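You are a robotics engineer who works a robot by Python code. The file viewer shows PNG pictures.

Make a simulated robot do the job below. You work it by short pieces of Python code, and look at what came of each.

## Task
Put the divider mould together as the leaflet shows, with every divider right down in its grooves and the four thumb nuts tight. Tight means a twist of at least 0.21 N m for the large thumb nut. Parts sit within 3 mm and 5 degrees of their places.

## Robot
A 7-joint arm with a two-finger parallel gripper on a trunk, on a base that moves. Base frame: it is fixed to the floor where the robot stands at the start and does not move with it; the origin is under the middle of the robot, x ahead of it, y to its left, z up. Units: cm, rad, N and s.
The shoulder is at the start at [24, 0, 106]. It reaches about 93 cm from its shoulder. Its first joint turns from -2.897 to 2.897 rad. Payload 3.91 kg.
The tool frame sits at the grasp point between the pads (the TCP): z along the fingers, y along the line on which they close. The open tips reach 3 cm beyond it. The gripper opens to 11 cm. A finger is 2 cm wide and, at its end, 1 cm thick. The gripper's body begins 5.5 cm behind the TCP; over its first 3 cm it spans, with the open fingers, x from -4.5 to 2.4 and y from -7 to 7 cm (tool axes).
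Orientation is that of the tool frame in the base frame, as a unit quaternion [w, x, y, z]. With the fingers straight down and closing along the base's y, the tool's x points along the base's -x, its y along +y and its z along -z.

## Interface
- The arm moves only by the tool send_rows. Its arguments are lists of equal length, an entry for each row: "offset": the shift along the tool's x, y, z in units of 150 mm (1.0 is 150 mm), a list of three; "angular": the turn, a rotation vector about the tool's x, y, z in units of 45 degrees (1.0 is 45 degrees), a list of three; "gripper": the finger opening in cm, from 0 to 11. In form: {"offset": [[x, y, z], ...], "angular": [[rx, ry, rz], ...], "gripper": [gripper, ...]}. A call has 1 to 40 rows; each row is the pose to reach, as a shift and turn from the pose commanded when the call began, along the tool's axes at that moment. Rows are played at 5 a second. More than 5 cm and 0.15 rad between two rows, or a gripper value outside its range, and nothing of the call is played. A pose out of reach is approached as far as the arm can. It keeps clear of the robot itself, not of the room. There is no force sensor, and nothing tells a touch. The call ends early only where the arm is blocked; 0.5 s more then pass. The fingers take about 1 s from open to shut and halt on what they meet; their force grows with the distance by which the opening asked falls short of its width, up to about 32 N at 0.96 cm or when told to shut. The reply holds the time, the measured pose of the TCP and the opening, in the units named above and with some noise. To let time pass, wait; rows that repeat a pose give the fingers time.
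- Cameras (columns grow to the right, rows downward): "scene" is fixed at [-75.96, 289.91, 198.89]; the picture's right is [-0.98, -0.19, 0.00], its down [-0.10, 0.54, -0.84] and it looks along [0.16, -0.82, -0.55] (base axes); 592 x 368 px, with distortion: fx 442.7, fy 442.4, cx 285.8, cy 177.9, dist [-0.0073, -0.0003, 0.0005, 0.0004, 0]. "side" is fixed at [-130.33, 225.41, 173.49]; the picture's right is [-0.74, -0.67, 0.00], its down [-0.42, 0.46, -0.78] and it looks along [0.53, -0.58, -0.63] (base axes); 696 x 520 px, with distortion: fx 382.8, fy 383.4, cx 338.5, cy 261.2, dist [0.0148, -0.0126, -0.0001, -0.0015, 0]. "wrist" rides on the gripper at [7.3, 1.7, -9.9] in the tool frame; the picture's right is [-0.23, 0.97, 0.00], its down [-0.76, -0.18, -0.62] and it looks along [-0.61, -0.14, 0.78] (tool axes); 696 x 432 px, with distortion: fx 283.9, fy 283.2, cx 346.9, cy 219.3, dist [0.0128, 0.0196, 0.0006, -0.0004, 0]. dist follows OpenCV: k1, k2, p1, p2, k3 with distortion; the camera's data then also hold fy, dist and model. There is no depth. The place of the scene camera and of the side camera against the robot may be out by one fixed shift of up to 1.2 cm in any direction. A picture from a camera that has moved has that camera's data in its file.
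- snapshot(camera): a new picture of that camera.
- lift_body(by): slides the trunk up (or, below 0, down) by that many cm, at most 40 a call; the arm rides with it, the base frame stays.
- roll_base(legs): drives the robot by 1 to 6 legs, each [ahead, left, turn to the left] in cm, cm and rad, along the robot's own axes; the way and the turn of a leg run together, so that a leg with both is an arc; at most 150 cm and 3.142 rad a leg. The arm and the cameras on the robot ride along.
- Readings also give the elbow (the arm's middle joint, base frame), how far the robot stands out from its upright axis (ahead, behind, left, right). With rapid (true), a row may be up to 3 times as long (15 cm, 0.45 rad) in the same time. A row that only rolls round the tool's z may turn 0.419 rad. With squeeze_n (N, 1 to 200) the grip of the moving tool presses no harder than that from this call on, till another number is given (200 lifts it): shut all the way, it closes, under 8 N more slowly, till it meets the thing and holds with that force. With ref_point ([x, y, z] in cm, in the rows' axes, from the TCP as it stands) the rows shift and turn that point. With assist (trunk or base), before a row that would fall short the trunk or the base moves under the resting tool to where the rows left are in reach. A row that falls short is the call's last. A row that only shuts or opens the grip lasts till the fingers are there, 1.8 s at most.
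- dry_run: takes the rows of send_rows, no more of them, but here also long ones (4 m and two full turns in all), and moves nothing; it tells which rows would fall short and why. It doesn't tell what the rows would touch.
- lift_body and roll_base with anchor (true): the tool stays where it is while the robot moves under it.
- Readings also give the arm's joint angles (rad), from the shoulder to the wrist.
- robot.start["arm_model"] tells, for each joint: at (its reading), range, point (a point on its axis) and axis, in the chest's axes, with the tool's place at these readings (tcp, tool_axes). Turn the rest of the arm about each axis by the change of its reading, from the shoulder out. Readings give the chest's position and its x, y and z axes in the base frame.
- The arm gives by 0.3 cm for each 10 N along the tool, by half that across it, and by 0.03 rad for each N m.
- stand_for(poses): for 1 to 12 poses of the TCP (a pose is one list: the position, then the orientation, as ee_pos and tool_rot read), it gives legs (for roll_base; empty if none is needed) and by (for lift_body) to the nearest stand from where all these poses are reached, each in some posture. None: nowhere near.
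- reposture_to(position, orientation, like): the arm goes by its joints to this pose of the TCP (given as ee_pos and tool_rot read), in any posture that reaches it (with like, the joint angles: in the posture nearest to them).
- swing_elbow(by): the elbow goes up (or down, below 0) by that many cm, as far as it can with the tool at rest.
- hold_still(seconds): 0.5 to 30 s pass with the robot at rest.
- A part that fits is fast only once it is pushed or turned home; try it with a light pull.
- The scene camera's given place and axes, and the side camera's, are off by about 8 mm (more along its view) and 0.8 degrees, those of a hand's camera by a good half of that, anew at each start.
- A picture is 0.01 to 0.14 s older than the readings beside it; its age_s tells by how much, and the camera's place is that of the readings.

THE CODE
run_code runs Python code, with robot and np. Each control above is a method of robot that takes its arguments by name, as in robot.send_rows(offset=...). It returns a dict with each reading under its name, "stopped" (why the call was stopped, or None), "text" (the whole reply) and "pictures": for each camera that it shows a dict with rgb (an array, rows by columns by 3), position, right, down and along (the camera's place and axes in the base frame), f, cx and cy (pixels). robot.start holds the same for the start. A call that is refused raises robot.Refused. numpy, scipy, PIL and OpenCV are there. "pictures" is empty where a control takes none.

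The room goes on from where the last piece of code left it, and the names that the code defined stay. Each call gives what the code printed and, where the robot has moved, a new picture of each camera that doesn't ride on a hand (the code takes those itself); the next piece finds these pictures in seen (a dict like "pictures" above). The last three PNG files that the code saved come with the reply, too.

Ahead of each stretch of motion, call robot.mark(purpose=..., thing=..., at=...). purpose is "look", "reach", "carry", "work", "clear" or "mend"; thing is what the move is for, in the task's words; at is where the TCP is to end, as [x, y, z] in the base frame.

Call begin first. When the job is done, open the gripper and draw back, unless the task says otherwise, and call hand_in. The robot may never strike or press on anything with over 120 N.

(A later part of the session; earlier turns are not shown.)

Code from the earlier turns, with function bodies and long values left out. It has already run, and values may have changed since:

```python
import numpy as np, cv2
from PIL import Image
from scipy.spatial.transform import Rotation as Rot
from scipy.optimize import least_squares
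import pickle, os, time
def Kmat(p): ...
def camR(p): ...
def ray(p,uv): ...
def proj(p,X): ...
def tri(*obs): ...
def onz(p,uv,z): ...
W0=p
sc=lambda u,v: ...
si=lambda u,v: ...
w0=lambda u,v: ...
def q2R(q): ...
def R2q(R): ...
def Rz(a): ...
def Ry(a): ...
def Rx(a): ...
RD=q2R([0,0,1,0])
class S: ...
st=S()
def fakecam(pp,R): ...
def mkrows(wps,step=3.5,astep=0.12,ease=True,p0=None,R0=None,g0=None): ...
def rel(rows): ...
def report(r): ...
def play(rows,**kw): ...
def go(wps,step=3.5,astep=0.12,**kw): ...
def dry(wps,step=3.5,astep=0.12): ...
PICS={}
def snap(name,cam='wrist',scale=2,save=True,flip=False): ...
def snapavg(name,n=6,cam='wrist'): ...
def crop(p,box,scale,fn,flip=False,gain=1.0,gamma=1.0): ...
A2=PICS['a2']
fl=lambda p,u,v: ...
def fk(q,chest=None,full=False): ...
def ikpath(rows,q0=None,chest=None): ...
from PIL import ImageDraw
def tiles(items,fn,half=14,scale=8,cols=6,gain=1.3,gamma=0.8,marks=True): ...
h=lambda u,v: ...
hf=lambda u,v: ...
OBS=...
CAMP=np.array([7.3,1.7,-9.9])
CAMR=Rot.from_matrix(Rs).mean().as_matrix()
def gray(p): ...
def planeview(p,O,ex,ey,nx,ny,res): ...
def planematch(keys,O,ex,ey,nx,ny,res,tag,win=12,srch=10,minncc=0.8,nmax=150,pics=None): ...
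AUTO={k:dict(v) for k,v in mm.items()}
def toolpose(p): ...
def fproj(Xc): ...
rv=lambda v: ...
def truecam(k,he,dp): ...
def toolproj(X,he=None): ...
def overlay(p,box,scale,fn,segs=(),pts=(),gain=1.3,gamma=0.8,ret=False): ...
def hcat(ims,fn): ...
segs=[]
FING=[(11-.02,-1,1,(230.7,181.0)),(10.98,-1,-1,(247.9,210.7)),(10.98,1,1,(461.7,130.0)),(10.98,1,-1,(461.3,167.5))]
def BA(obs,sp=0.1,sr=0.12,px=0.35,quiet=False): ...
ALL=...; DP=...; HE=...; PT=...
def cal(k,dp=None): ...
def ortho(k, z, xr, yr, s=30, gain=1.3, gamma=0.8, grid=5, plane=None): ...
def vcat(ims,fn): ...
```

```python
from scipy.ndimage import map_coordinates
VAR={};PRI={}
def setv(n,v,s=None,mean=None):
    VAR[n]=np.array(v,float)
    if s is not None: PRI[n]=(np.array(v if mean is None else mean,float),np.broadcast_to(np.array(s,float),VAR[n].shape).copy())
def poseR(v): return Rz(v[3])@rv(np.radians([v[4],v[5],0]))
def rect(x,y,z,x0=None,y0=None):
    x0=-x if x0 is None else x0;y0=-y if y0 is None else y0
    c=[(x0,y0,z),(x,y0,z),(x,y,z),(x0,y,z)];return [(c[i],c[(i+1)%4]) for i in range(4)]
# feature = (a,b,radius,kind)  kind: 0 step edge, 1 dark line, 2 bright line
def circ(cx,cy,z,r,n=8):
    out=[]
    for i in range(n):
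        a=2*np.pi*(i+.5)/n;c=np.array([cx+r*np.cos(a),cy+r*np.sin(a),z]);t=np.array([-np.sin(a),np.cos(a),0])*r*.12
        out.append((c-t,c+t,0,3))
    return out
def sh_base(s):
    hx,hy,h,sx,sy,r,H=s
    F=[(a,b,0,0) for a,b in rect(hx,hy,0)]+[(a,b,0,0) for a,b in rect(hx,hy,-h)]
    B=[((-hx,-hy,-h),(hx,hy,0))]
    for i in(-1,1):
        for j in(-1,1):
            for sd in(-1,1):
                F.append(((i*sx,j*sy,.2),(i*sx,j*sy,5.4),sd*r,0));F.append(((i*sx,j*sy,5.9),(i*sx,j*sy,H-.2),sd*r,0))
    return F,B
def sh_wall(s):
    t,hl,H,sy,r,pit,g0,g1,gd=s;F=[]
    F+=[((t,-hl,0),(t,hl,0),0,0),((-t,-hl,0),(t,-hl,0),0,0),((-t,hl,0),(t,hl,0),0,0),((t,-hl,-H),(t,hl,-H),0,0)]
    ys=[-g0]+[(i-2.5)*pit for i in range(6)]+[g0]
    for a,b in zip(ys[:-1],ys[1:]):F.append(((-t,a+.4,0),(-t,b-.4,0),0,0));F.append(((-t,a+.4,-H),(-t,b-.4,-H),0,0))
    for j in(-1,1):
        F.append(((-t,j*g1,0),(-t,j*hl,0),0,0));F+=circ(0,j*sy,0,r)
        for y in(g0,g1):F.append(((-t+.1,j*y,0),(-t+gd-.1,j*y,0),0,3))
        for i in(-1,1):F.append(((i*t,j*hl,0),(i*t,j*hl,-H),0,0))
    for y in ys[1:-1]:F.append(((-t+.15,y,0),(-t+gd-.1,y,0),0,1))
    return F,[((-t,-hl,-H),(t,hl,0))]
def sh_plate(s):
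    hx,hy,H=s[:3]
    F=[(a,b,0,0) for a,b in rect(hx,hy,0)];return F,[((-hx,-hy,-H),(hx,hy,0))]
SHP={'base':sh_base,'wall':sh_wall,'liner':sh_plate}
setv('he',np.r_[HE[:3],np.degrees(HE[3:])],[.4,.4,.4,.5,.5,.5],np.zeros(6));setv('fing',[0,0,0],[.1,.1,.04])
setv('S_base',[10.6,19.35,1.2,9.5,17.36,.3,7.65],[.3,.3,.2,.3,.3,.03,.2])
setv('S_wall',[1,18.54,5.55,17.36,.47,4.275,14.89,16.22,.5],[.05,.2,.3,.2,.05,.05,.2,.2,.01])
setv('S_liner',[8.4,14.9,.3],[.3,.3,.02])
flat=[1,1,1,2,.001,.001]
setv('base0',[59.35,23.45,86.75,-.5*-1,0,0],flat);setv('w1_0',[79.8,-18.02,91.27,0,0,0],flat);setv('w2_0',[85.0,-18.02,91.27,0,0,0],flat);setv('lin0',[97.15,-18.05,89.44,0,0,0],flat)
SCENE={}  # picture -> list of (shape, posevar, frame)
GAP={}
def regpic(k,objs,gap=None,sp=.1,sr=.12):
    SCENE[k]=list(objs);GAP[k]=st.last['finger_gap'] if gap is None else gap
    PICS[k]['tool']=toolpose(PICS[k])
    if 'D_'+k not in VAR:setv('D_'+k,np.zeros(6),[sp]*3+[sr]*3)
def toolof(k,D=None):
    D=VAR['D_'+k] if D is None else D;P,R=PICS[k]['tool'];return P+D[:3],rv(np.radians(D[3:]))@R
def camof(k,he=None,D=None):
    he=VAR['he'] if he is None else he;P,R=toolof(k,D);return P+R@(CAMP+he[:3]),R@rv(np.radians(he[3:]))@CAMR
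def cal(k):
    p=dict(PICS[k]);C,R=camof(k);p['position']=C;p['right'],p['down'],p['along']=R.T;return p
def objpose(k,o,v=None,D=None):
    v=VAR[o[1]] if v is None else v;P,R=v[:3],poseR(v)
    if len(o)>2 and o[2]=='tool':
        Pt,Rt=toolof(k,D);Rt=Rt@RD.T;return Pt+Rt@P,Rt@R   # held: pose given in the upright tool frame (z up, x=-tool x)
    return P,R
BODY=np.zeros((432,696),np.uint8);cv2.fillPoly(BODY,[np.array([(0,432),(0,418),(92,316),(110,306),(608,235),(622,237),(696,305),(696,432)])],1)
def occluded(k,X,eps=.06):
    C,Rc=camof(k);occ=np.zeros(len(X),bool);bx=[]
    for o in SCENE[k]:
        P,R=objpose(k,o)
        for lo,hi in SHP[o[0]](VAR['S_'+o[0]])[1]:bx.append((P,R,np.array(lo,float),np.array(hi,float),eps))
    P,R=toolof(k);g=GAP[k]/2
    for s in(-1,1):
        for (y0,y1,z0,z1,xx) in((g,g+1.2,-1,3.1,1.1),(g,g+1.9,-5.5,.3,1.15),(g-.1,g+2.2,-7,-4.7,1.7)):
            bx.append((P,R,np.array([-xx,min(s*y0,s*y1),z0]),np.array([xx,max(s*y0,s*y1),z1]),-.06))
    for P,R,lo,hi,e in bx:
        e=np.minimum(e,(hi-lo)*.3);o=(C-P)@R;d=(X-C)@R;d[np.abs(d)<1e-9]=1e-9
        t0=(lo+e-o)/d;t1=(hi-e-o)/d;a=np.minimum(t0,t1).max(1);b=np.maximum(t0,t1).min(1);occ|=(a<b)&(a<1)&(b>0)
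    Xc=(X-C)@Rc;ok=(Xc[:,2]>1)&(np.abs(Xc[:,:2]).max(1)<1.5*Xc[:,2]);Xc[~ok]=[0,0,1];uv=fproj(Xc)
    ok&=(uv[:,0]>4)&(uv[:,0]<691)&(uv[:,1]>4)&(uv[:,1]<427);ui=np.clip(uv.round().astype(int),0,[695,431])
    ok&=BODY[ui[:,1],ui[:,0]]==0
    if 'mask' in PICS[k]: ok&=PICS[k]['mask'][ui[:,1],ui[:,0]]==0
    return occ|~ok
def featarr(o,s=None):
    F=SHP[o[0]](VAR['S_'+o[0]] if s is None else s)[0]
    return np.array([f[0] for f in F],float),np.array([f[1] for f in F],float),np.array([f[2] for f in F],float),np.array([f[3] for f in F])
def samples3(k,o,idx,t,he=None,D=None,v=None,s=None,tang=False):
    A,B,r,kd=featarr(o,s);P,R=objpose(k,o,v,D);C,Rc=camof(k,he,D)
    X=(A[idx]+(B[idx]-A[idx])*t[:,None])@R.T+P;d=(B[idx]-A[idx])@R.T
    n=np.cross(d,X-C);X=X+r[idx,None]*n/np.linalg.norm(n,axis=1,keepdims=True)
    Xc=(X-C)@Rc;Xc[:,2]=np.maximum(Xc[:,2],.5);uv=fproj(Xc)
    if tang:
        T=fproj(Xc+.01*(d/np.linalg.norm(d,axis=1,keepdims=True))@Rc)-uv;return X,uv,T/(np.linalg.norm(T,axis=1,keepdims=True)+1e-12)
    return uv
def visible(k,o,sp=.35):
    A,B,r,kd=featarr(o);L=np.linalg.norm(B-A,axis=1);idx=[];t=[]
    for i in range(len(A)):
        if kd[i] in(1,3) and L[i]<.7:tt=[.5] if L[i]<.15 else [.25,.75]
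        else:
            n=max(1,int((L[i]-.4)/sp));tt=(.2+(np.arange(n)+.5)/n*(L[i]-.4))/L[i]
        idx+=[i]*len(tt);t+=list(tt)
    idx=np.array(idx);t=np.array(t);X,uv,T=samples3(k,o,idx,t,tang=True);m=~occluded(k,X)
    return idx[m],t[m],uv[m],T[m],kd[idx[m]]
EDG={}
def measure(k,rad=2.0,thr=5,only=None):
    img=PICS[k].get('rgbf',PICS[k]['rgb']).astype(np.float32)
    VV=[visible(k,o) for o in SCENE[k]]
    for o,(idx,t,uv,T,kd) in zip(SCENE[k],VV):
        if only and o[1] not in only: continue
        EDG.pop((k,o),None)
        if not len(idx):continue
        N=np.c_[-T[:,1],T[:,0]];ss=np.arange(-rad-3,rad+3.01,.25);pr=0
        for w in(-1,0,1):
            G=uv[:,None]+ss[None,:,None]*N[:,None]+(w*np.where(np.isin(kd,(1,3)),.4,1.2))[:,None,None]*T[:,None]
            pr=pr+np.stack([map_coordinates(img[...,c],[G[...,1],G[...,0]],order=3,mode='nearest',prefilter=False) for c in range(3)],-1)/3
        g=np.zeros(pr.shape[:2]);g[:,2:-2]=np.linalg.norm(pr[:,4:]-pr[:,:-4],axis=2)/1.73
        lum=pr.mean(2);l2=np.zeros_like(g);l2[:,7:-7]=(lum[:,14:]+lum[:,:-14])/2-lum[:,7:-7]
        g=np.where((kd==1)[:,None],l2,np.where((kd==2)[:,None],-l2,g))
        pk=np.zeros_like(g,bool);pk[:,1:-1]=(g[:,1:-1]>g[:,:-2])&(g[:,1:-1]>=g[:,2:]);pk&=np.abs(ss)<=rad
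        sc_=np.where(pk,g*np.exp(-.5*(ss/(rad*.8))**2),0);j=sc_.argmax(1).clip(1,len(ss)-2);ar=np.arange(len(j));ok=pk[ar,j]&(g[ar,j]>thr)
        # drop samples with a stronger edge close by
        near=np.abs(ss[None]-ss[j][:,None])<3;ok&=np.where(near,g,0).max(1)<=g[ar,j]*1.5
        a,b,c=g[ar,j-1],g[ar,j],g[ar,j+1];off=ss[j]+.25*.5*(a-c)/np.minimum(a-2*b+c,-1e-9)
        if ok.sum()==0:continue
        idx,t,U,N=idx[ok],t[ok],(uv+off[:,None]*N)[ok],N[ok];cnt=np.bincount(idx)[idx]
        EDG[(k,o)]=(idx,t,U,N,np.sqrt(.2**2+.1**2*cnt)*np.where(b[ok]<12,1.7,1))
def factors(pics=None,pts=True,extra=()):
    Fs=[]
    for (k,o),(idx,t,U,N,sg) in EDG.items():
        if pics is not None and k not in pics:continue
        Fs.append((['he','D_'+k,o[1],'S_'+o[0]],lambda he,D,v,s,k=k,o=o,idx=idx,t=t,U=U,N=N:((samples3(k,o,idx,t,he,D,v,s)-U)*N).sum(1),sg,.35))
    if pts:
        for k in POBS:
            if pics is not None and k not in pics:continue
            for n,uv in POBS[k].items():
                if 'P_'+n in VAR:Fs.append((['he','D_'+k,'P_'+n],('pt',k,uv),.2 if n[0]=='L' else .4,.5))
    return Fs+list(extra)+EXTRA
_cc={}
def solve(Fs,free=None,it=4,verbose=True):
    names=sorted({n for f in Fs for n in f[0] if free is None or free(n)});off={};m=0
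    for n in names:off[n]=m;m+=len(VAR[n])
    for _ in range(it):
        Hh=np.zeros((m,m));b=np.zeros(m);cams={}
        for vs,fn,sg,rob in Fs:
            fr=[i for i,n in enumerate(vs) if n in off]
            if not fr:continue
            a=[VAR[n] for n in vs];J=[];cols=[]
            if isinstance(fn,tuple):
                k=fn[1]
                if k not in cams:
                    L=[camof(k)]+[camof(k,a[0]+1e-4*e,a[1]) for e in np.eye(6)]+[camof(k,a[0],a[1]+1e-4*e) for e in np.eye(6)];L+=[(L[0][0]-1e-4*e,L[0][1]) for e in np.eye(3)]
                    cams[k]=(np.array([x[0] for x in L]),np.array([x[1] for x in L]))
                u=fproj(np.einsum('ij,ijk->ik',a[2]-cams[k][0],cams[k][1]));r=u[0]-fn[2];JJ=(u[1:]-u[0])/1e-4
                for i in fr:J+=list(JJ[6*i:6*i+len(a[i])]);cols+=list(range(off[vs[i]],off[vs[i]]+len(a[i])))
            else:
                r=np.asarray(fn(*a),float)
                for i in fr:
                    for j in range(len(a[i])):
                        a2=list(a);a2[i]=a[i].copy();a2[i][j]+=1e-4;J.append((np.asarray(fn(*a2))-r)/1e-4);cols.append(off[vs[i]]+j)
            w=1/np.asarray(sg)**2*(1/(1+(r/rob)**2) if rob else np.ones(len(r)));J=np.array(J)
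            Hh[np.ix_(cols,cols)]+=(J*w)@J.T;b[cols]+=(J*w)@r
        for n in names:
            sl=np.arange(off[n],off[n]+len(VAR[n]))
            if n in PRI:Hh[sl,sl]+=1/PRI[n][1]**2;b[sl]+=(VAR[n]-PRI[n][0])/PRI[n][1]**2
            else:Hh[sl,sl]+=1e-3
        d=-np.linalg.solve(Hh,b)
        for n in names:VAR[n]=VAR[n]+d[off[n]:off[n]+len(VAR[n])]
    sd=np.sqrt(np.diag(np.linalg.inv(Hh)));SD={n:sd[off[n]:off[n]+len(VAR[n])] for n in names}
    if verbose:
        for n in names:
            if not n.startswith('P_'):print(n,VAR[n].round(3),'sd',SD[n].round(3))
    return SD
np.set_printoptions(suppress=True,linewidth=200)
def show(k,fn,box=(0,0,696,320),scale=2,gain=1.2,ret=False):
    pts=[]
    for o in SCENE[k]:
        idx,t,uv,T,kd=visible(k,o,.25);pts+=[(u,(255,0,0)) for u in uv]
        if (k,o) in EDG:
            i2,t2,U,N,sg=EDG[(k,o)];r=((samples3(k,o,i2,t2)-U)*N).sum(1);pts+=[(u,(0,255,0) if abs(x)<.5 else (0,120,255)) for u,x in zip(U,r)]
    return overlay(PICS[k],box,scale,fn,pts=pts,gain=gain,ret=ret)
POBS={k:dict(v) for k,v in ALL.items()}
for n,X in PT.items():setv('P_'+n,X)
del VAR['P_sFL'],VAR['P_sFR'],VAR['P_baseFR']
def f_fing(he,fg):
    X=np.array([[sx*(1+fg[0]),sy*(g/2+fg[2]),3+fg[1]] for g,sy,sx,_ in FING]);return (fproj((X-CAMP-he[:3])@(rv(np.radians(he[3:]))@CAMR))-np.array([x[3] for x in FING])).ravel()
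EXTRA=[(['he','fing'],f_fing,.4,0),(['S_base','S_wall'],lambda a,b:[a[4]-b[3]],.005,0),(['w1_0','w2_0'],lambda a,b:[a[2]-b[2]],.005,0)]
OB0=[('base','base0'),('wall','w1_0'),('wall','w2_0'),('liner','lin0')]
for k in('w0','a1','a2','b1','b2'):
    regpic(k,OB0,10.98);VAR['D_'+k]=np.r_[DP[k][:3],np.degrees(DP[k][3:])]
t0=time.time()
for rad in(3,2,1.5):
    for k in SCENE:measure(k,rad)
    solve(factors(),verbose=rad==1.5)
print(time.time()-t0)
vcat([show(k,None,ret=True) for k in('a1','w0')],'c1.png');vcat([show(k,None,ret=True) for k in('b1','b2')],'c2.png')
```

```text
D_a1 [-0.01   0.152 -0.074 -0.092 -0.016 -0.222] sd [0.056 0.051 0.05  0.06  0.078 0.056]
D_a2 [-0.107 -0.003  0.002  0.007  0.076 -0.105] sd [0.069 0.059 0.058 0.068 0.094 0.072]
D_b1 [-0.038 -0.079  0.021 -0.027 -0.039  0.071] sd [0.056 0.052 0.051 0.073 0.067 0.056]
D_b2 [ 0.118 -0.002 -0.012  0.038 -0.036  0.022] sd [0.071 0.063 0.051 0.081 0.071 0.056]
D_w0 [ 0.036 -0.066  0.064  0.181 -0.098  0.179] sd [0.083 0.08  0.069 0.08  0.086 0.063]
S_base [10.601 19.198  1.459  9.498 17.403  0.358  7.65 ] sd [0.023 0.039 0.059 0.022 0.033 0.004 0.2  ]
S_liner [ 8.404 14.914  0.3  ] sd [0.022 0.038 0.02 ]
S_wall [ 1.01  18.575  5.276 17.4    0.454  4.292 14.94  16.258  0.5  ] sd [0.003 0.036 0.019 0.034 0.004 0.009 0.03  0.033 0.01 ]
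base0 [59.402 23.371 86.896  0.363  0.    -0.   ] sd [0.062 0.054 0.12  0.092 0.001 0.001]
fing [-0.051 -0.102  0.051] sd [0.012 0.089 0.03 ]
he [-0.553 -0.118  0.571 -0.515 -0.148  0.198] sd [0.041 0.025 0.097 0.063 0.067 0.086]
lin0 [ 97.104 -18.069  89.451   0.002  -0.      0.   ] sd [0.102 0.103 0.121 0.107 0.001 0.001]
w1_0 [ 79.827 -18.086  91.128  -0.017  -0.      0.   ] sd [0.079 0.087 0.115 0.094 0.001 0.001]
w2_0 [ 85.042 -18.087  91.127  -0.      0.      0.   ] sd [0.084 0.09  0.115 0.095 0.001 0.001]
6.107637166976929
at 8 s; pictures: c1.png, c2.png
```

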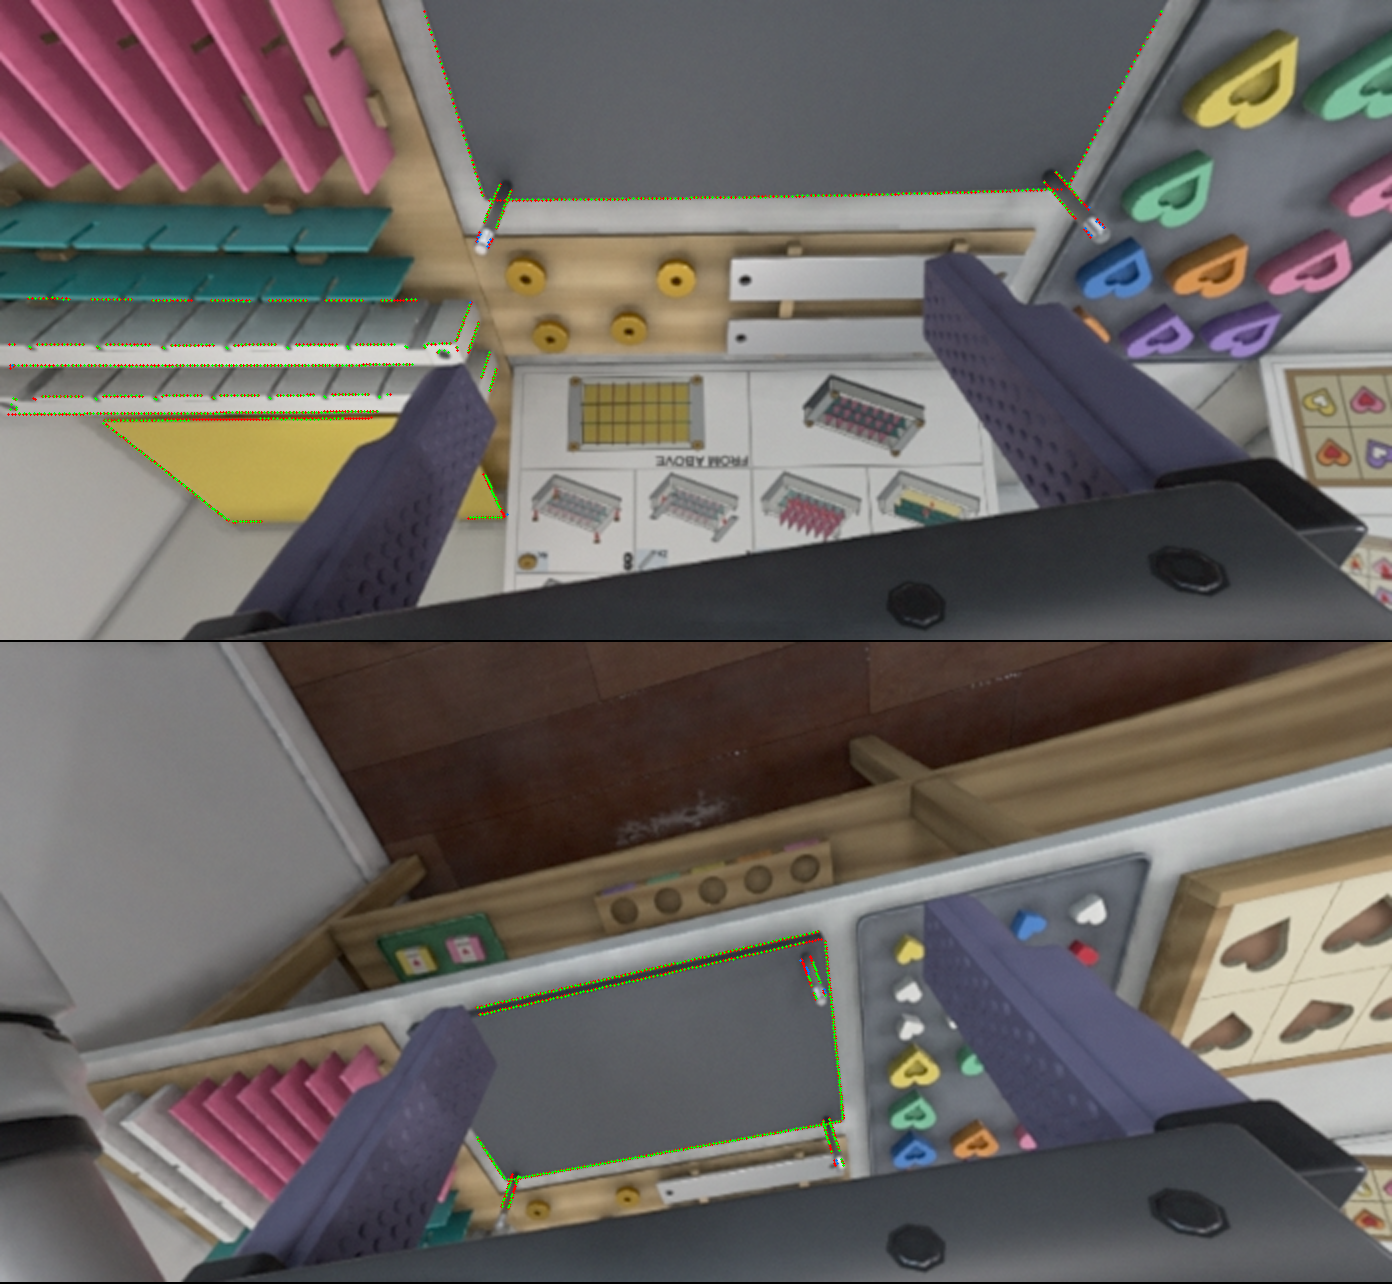

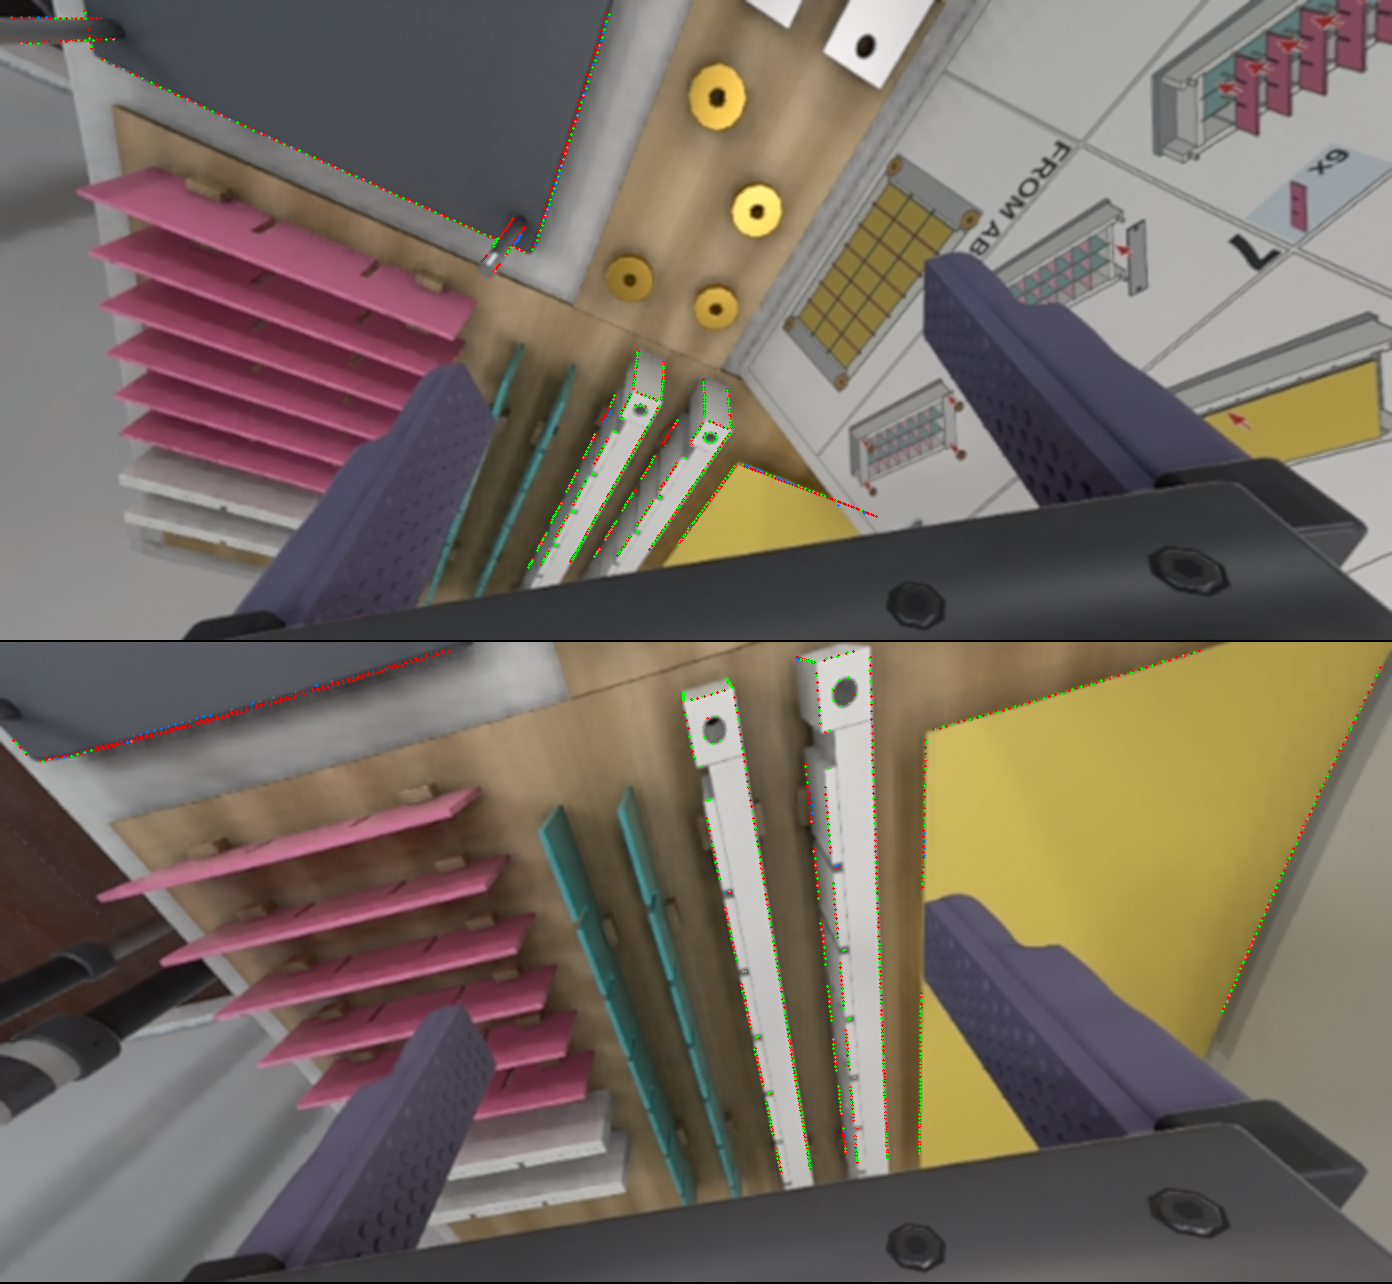

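```python
hcat([show('a1',None,(228,85,268,135),10,1.5,True),show('a1',None,(515,78,565,128),10,1.5,True),show('b1',None,(232,98,277,148),10,1.5,True)],'c1.png')
hcat([overlay(PICS['a1'],(228,85,268,135),10,None,gain=1.5,ret=True),overlay(PICS['a1'],(515,78,565,128),10,None,gain=1.5,ret=True),overlay(PICS['b1'],(232,98,277,148),10,None,gain=1.5,ret=True)],'c2.png')
hcat([show('w0',None,(392,142,422,188),10,1.5,True),show('w0',None,(402,230,432,276),10,1.5,True),show('b1',None,(0,0,75,46),10,1.5,True)],'c3.png')
```

```text
at 8 s; pictures: c1.png, c2.png, c3.png
```

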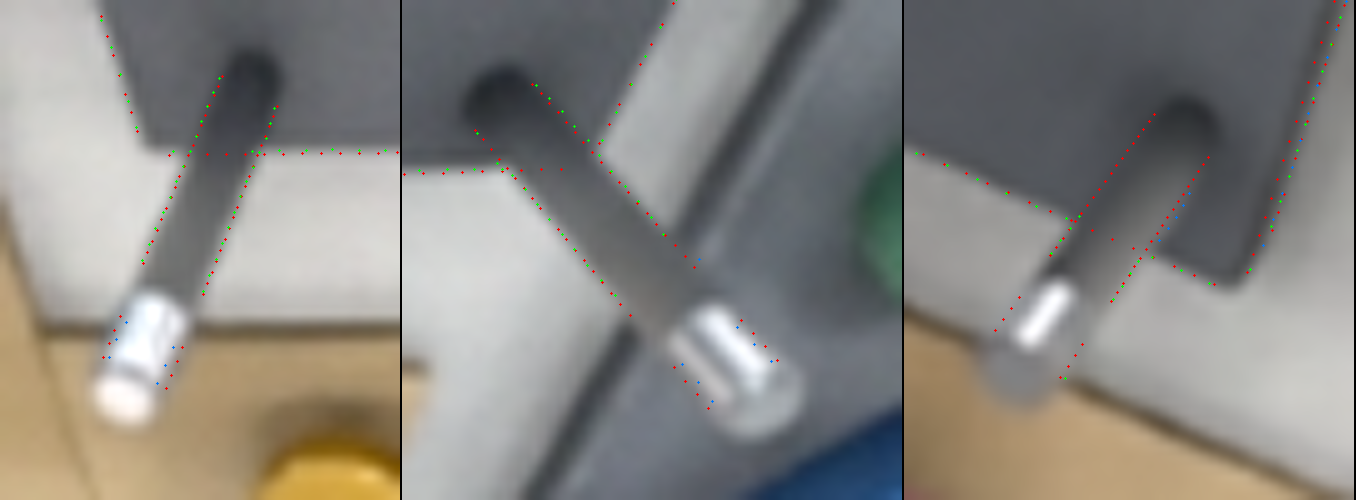

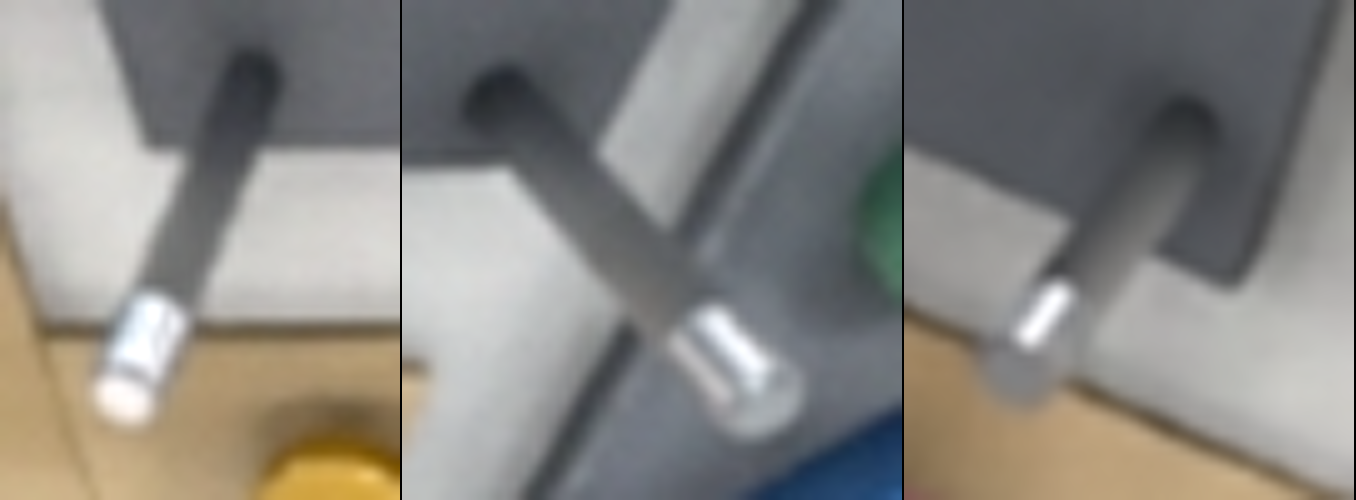

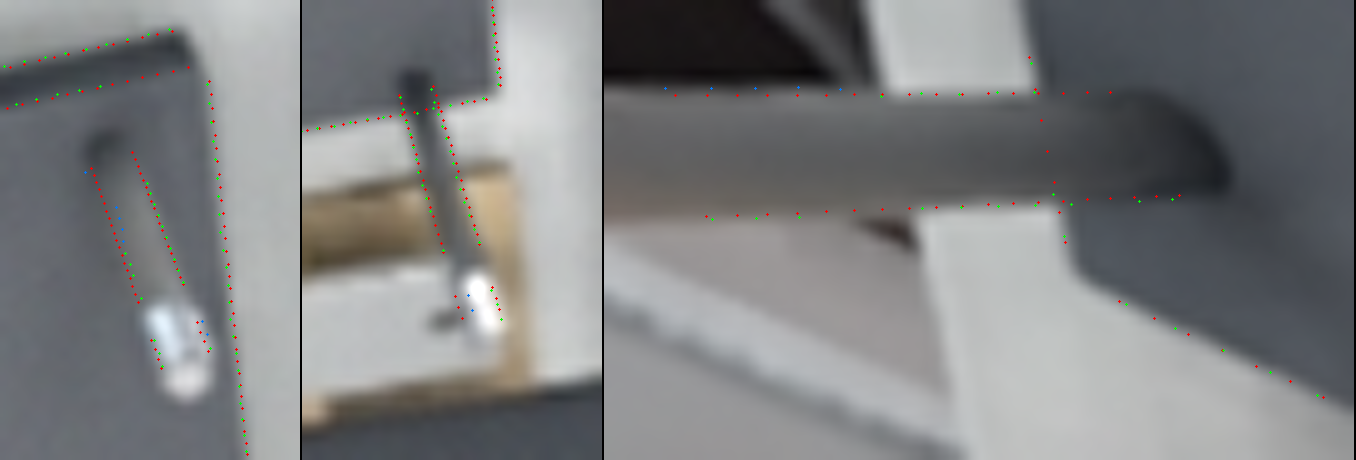

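```python
def yawof(R):
    M=R@RD.T;return np.degrees(np.arctan2(M[1,0],M[0,0]))
def loc(k,objs,free=(),rads=(5,3,2,1.5),new=True,quiet=False,n=4):
    if new: snapavg(k,n)
    regpic(k,objs,None if new else GAP.get(k))
    for r in rads:
        measure(k,r);SD=solve(factors([k],pts=True),free=lambda n:n=='D_'+k or n in free,it=3,verbose=False)
    P,R=toolof(k);pc,Rc=PICS[k]['cmd'];e=np.degrees(Rot.from_matrix(R@Rc.T).as_rotvec())
    PICS[k]['err']=(P-pc,e)
    if not quiet:
        print(k,'true-cmd',(P-pc).round(3),e.round(2),'| D',VAR['D_'+k].round(2),'sd',SD['D_'+k].round(2))
        for f in free:
            if f in SD:print('  ',f,VAR[f].round(3),'sd',SD[f].round(3))
    return P-pc,e
for k in('a1','a2','b1','b2'):
    P,R=toolof(k);pc,Rc=PICS[k]['cmd'];print(k,(P-pc).round(2),np.degrees(Rot.from_matrix(R@Rc.T).as_rotvec()).round(2))
RW=Rz(-90)@RD
w=VAR['w1_0']
go([([w[0],w[1],101],RW,4.2),([w[0],w[1],95.3],RW,4.2)])
loc('c1',OB0)
show('c1','c1.png')
```

```text
a1 [-0.15 -0.16 -0.25] [-0.01  0.26 -0.2 ]
a2 [-0.26 -0.16  0.09] [-0.02  0.24 -0.37]
b1 [0.09 0.05 0.14] [-0.13 -0.02 -0.05]
b2 [-0.05 -0.06 -0.22] [ 0.2   0.01 -0.19]
t 10.1 pos [79.94, -17.95, 95.16] err [ 0.11  0.14 -0.14] rot err deg [-0.16 -0.16 -0.  ] gap 4.16 q [1.019, 1.724, -1.496, 1.403, -1.435, 1.67, -1.175] elbow [45.44, -28.54, 111.6] chest z 105.89  
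c1 true-cmd [ 0.166  0.067 -0.094] [-0.04  0.06 -0.06] | D [ 0.09 -0.14 -0.16  0.29  0.14  0.13] sd [0.01 0.01 0.01 0.06 0.05 0.03]
at 10 s; pictures: scene, side, c1.png
```

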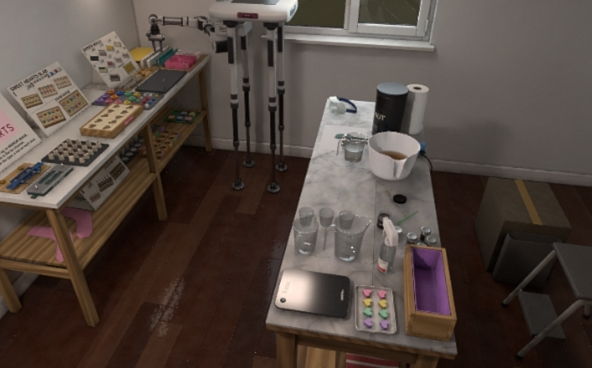

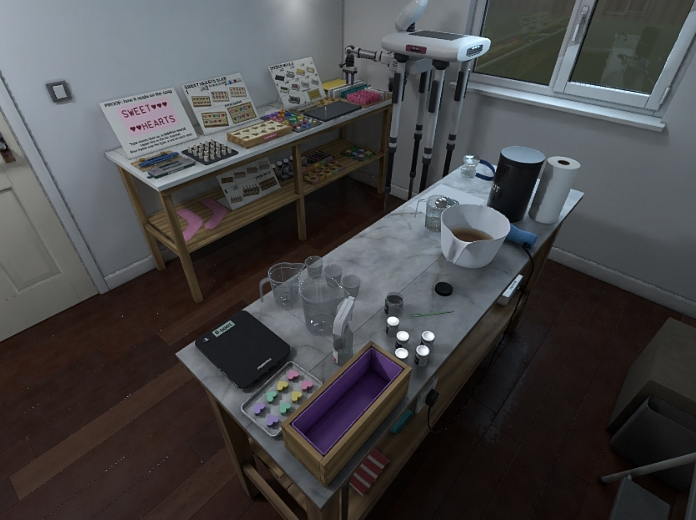

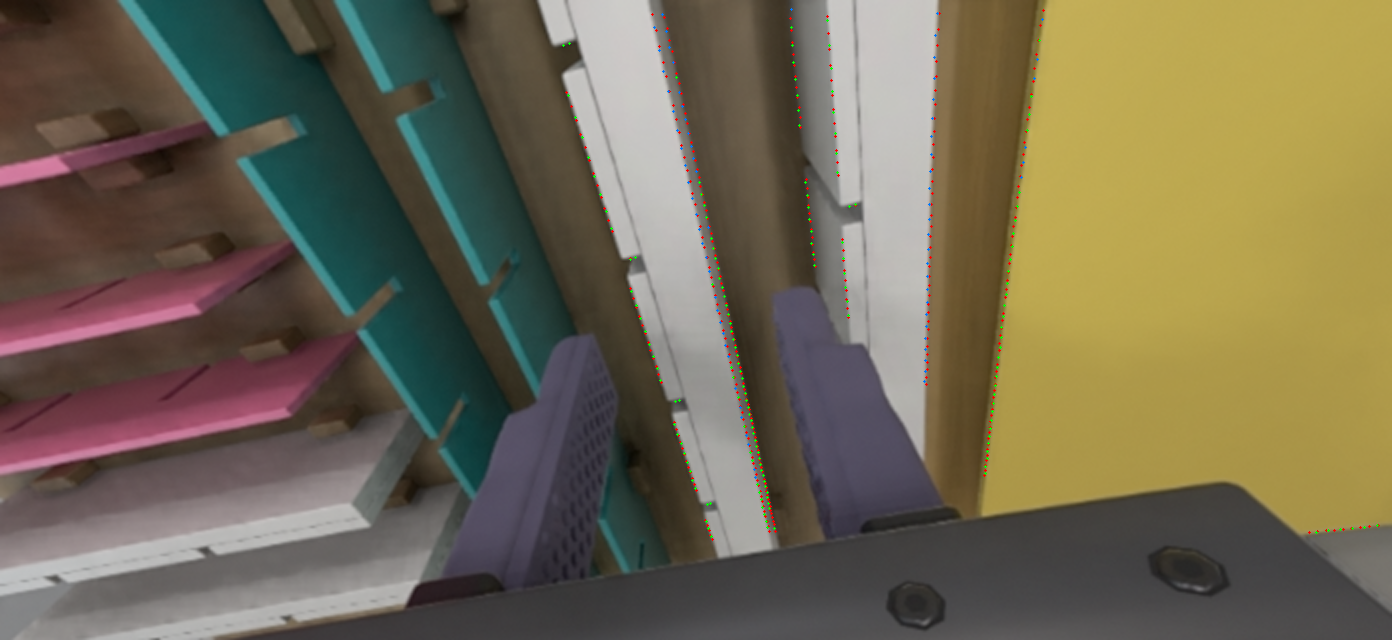

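```python
def sh_wall(s):
    t,hl,H,sy,r,pit,g0,g1,gd,gw=s;F=[]
    F+=[((t,-hl,0),(t,hl,0),0,0),((-t,-hl,0),(t,-hl,0),0,0),((-t,hl,0),(t,hl,0),0,0),((t,-hl,-H),(t,hl,-H),0,0)]
    ys=[-g0]+[(i-2.5)*pit for i in range(6)]+[g0]
    for a,b in zip(ys[:-1],ys[1:]):F.append(((-t,a+.4,0),(-t,b-.4,0),0,0));F.append(((-t,a+.4,-H),(-t,b-.4,-H),0,0))
    for j in(-1,1):
        F.append(((-t,j*g1,0),(-t,j*hl,0),0,0));F+=circ(0,j*sy,0,r)
        for y in(g0,g1):F.append(((-t+.1,j*y,0),(-t+gd-.1,j*y,0),0,3))
        for i in(-1,1):F.append(((i*t,j*hl,0),(i*t,j*hl,-H),0,0))
    for y in ys[1:-1]:
        F.append(((-t+.15,y,0),(-t+gd-.1,y,0),0,1))
        for j in(-1,1):F.append(((-t+.1,y+j*gw,0),(-t+gd-.1,y+j*gw,0),0,4))
    return F,[((-t,-hl,-H),(t,hl,0))]
SHP['wall']=sh_wall
VAR['S_wall']=np.r_[VAR['S_wall'],.2];PRI['S_wall']=(np.r_[PRI['S_wall'][0],.2],np.r_[PRI['S_wall'][1],.05])
def visible(k,o,sp=.35):
    A,B,r,kd=featarr(o);L=np.linalg.norm(B-A,axis=1);idx=[];t=[]
    for i in range(len(A)):
        if kd[i] in(1,3,4) and L[i]<.7:tt=[.5] if L[i]<.15 else [.25,.75]
        else:
            n=max(1,int((L[i]-.4)/sp));tt=(.2+(np.arange(n)+.5)/n*(L[i]-.4))/L[i]
        idx+=[i]*len(tt);t+=list(tt)
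    idx=np.array(idx);t=np.array(t);X,uv,T=samples3(k,o,idx,t,tang=True);m=~occluded(k,X)
    P,R=objpose(k,o);C,Rc=camof(k);d=(B-A)[idx]/L[idx,None];side=np.c_[-d[:,1],d[:,0],0*t]@R.T
    Xc=(X+.4*side-C)@Rc;Xc[:,2]=np.maximum(Xc[:,2],.5);wpx=np.abs(((fproj(Xc)-uv)*np.c_[-T[:,1],T[:,0]]).sum(1))
    m&=~((kd[idx]==1)&(wpx>4.5))&~((kd[idx]==4)&(wpx<=4.5));kk=kd[idx[m]].copy();kk[kk==4]=3
    return idx[m],t[m],uv[m],T[m],kk
FING+=[(4.18,-1,1,(294.7,167.5)),(4.18,1,1,(387.0,146.0))][:0]
BODY[:]=0;cv2.fillPoly(BODY,[np.array([(0,432),(0,418),(92,316),(110,311),(608,236),(622,237),(696,305),(696,432)])],1)
for rad in(3,1.5):
    for k in SCENE:measure(k,rad)
    solve(factors(),verbose=rad==1.5)
show('c1','c1.png',(180,0,560,300),3)
def tool_ray(uv):
    x=cv2.undistortPoints(np.array(uv,float).reshape(-1,1,2),Kmat(W0),np.array(W0['dist'],float)).reshape(2);he=VAR['he']
    return CAMP+he[:3],rv(np.radians(he[3:]))@CAMR@np.r_[x,1]
def tool_on(uv,ax,val):
    o,d=tool_ray(uv);return (o+d*(val-o[ax])/d[ax]).round(2)
print('body edge',[tool_on(u,2,-5.5) for u in[(612,241),(655,267),(695,305),(400,273),(120,316),(0,428)]])
print('carriage',tool_on((683,262),2,-5.2),tool_on((640,230),2,-5.2))
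print('finger R',[tool_on(u,0,.95) for u in[(387,146),(409,145),(420,172),(432,172),(470,252)]])
loc('c1',OB0,new=False,rads=(1.5,))
```

```text
D_a1 [-0.02   0.156 -0.068 -0.077 -0.04  -0.253] sd [0.055 0.049 0.047 0.056 0.074 0.052]
D_a2 [-0.106 -0.031  0.024  0.023  0.08  -0.085] sd [0.067 0.056 0.055 0.066 0.094 0.069]
D_b1 [-0.052 -0.085  0.038 -0.024 -0.063  0.031] sd [0.05  0.047 0.046 0.071 0.063 0.052]
D_b2 [ 0.076  0.001  0.014  0.027 -0.082 -0.003] sd [0.056 0.051 0.045 0.076 0.066 0.051]
D_c1 [ 0.05   0.016 -0.076  0.064  0.121  0.104] sd [0.064 0.062 0.052 0.081 0.071 0.056]
D_w0 [ 0.053 -0.055  0.067  0.21  -0.11   0.154] sd [0.08  0.078 0.068 0.077 0.084 0.061]
S_base [10.598 19.188  1.459  9.495 17.394  0.357  7.65 ] sd [0.02  0.033 0.059 0.02  0.028 0.004 0.2  ]
S_liner [ 8.391 14.935  0.3  ] sd [0.02  0.034 0.02 ]
S_wall [ 1.    18.57   5.273 17.391  0.454  4.287 14.932 16.25   0.5    0.179] sd [0.003 0.03  0.018 0.028 0.004 0.008 0.026 0.028 0.01  0.004]
base0 [59.408 23.373 86.919  0.306 -0.    -0.   ] sd [0.059 0.052 0.112 0.085 0.001 0.001]
fing [-0.052 -0.099  0.051] sd [0.012 0.089 0.029]
he [-0.553 -0.109  0.578 -0.49  -0.152  0.22 ] sd [0.04  0.022 0.095 0.057 0.062 0.081]
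lin0 [ 97.085 -18.105  89.477   0.014  -0.     -0.   ] sd [0.08  0.087 0.113 0.096 0.001 0.001]
w1_0 [ 79.771 -18.079  91.164  -0.093  -0.     -0.   ] sd [0.061 0.07  0.107 0.086 0.001 0.001]
w2_0 [ 84.987 -18.086  91.163  -0.058   0.      0.   ] sd [0.064 0.073 0.107 0.087 0.001 0.001]
body edge [array([ 2.15,  5.47, -5.5 ]), array([ 1.22,  6.44, -5.5 ]), array([-0.28,  7.65, -5.5 ]), array([ 2.16,  1.66, -5.5 ]), array([ 2.25, -4.72, -5.5 ]), array([ -2.24, -12.5 ,  -5.5 ])]
carriage [ 0.85  7.25 -5.2 ] [ 1.99  6.16 -5.2 ]
finger R [array([0.95, 2.24, 2.96]), array([0.95, 3.17, 2.58]), array([0.95, 3.15, 0.15]), array([ 0.95,  3.56, -0.02]), array([ 0.95,  3.51, -4.17])]
c1 true-cmd [ 0.12   0.221 -0.008] [-0.25  0.03 -0.09] | D [ 0.05  0.02 -0.08  0.07  0.11  0.1 ] sd [0.01 0.01 0.01 0.06 0.05 0.03]
at 10 s; pictures: c1.png
```

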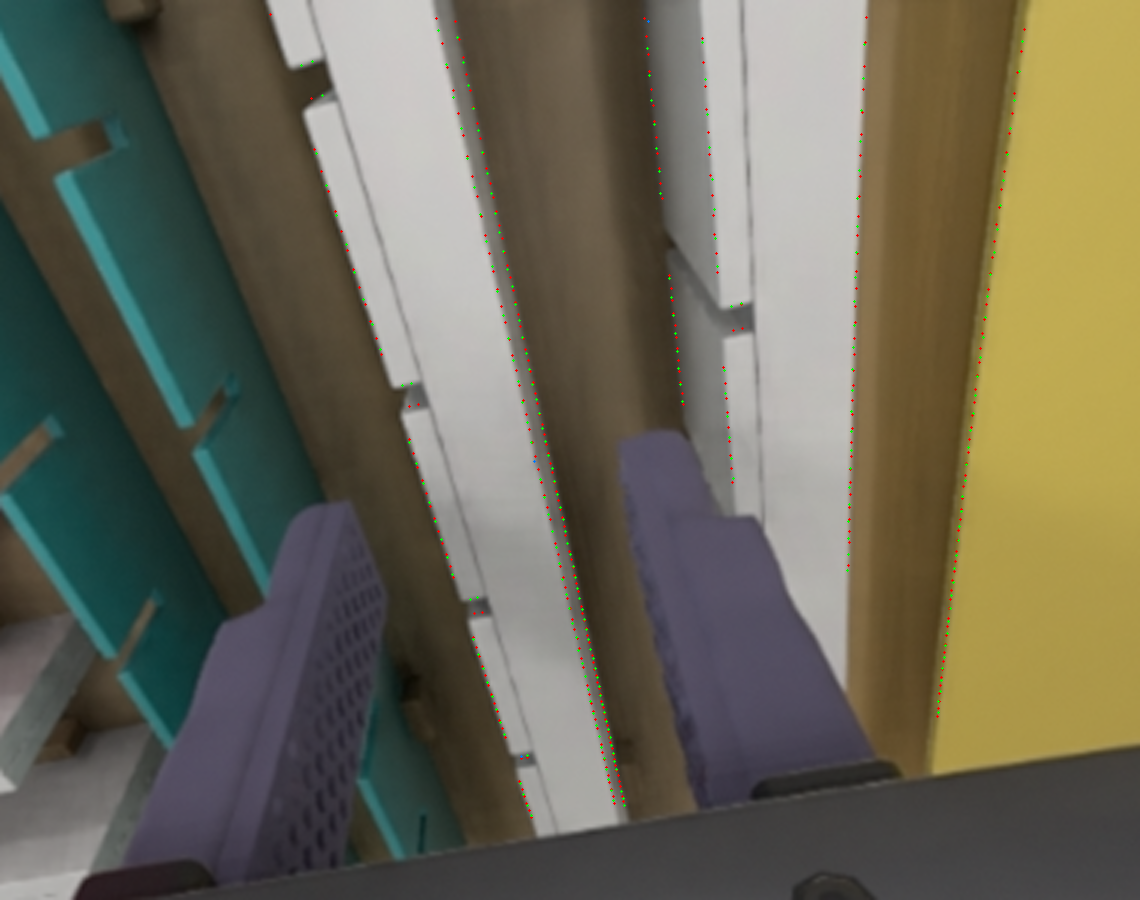

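```python
def corr(P,R,k,gain=1.0):
    dp,de=PICS[k]['err'];return np.array(P,float)-gain*dp,rv(-gain*np.radians(de))@R
w=VAR['w1_0'];P,R=corr([w[0],w[1],90.6],Rz(w[3])@RW,'c1')
go([(P,R,4.0,2.5)]+[(P,R,0)])
loc('c2',OB0,rads=(3,2,1.5))
show('c2','c1.png')
robot.mark(purpose='carry',thing='first long wall',at=[68.9,23.4,91.7])
go([(P+[0,0,2],R,0,1.0),(P+[0,0,9.5],R,0,2.5)])
setv('w1_h',[0,0,.56,90,0,0],[.3,.3,.3,.5,1,1])
loc('c3',[('wall','w2_0'),('liner','lin0'),('wall','w1_h','tool')],free=['w1_h'])
show('c3','c2.png')
```

```text
t 11.4 pos [79.75, -18.25, 90.47] err [ 0.1   0.05 -0.14] rot err deg [0.07 0.03 0.01] gap 1.94 q [1.037, 1.662, -1.543, 1.433, -1.478, 1.607, -1.171] elbow [45.24, -29.18, 109.0] chest z 105.89  
c2 true-cmd [ 0.108  0.049 -0.09 ] [-0.01 -0.01 -0.13] | D [ 0.01  0.02 -0.06  0.01 -0.04 -0.05] sd [0.   0.01 0.01 0.07 0.06 0.04]
t 12.9 pos [79.62, -18.22, 99.93] err [-0.03  0.08 -0.18] rot err deg [0.07 0.03 0.01] gap 1.94 q [1.021, 1.785, -1.447, 1.365, -1.377, 1.731, -1.196] elbow [45.41, -28.15, 114.03] chest z 105.88  
c3 true-cmd [-0.143  0.094 -0.064] [-0.05 -0.   -0.07] | D [-0.16  0.05  0.1  -0.11 -0.14  0.02] sd [0.01 0.01 0.03 0.08 0.05 0.03]
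   w1_h [-0.021 -0.024  0.535 90.269 -1.035 -0.441] sd [0.005 0.005 0.011 0.069 0.188 0.071]
at 13 s; pictures: scene, side, c1.png, c2.png
```

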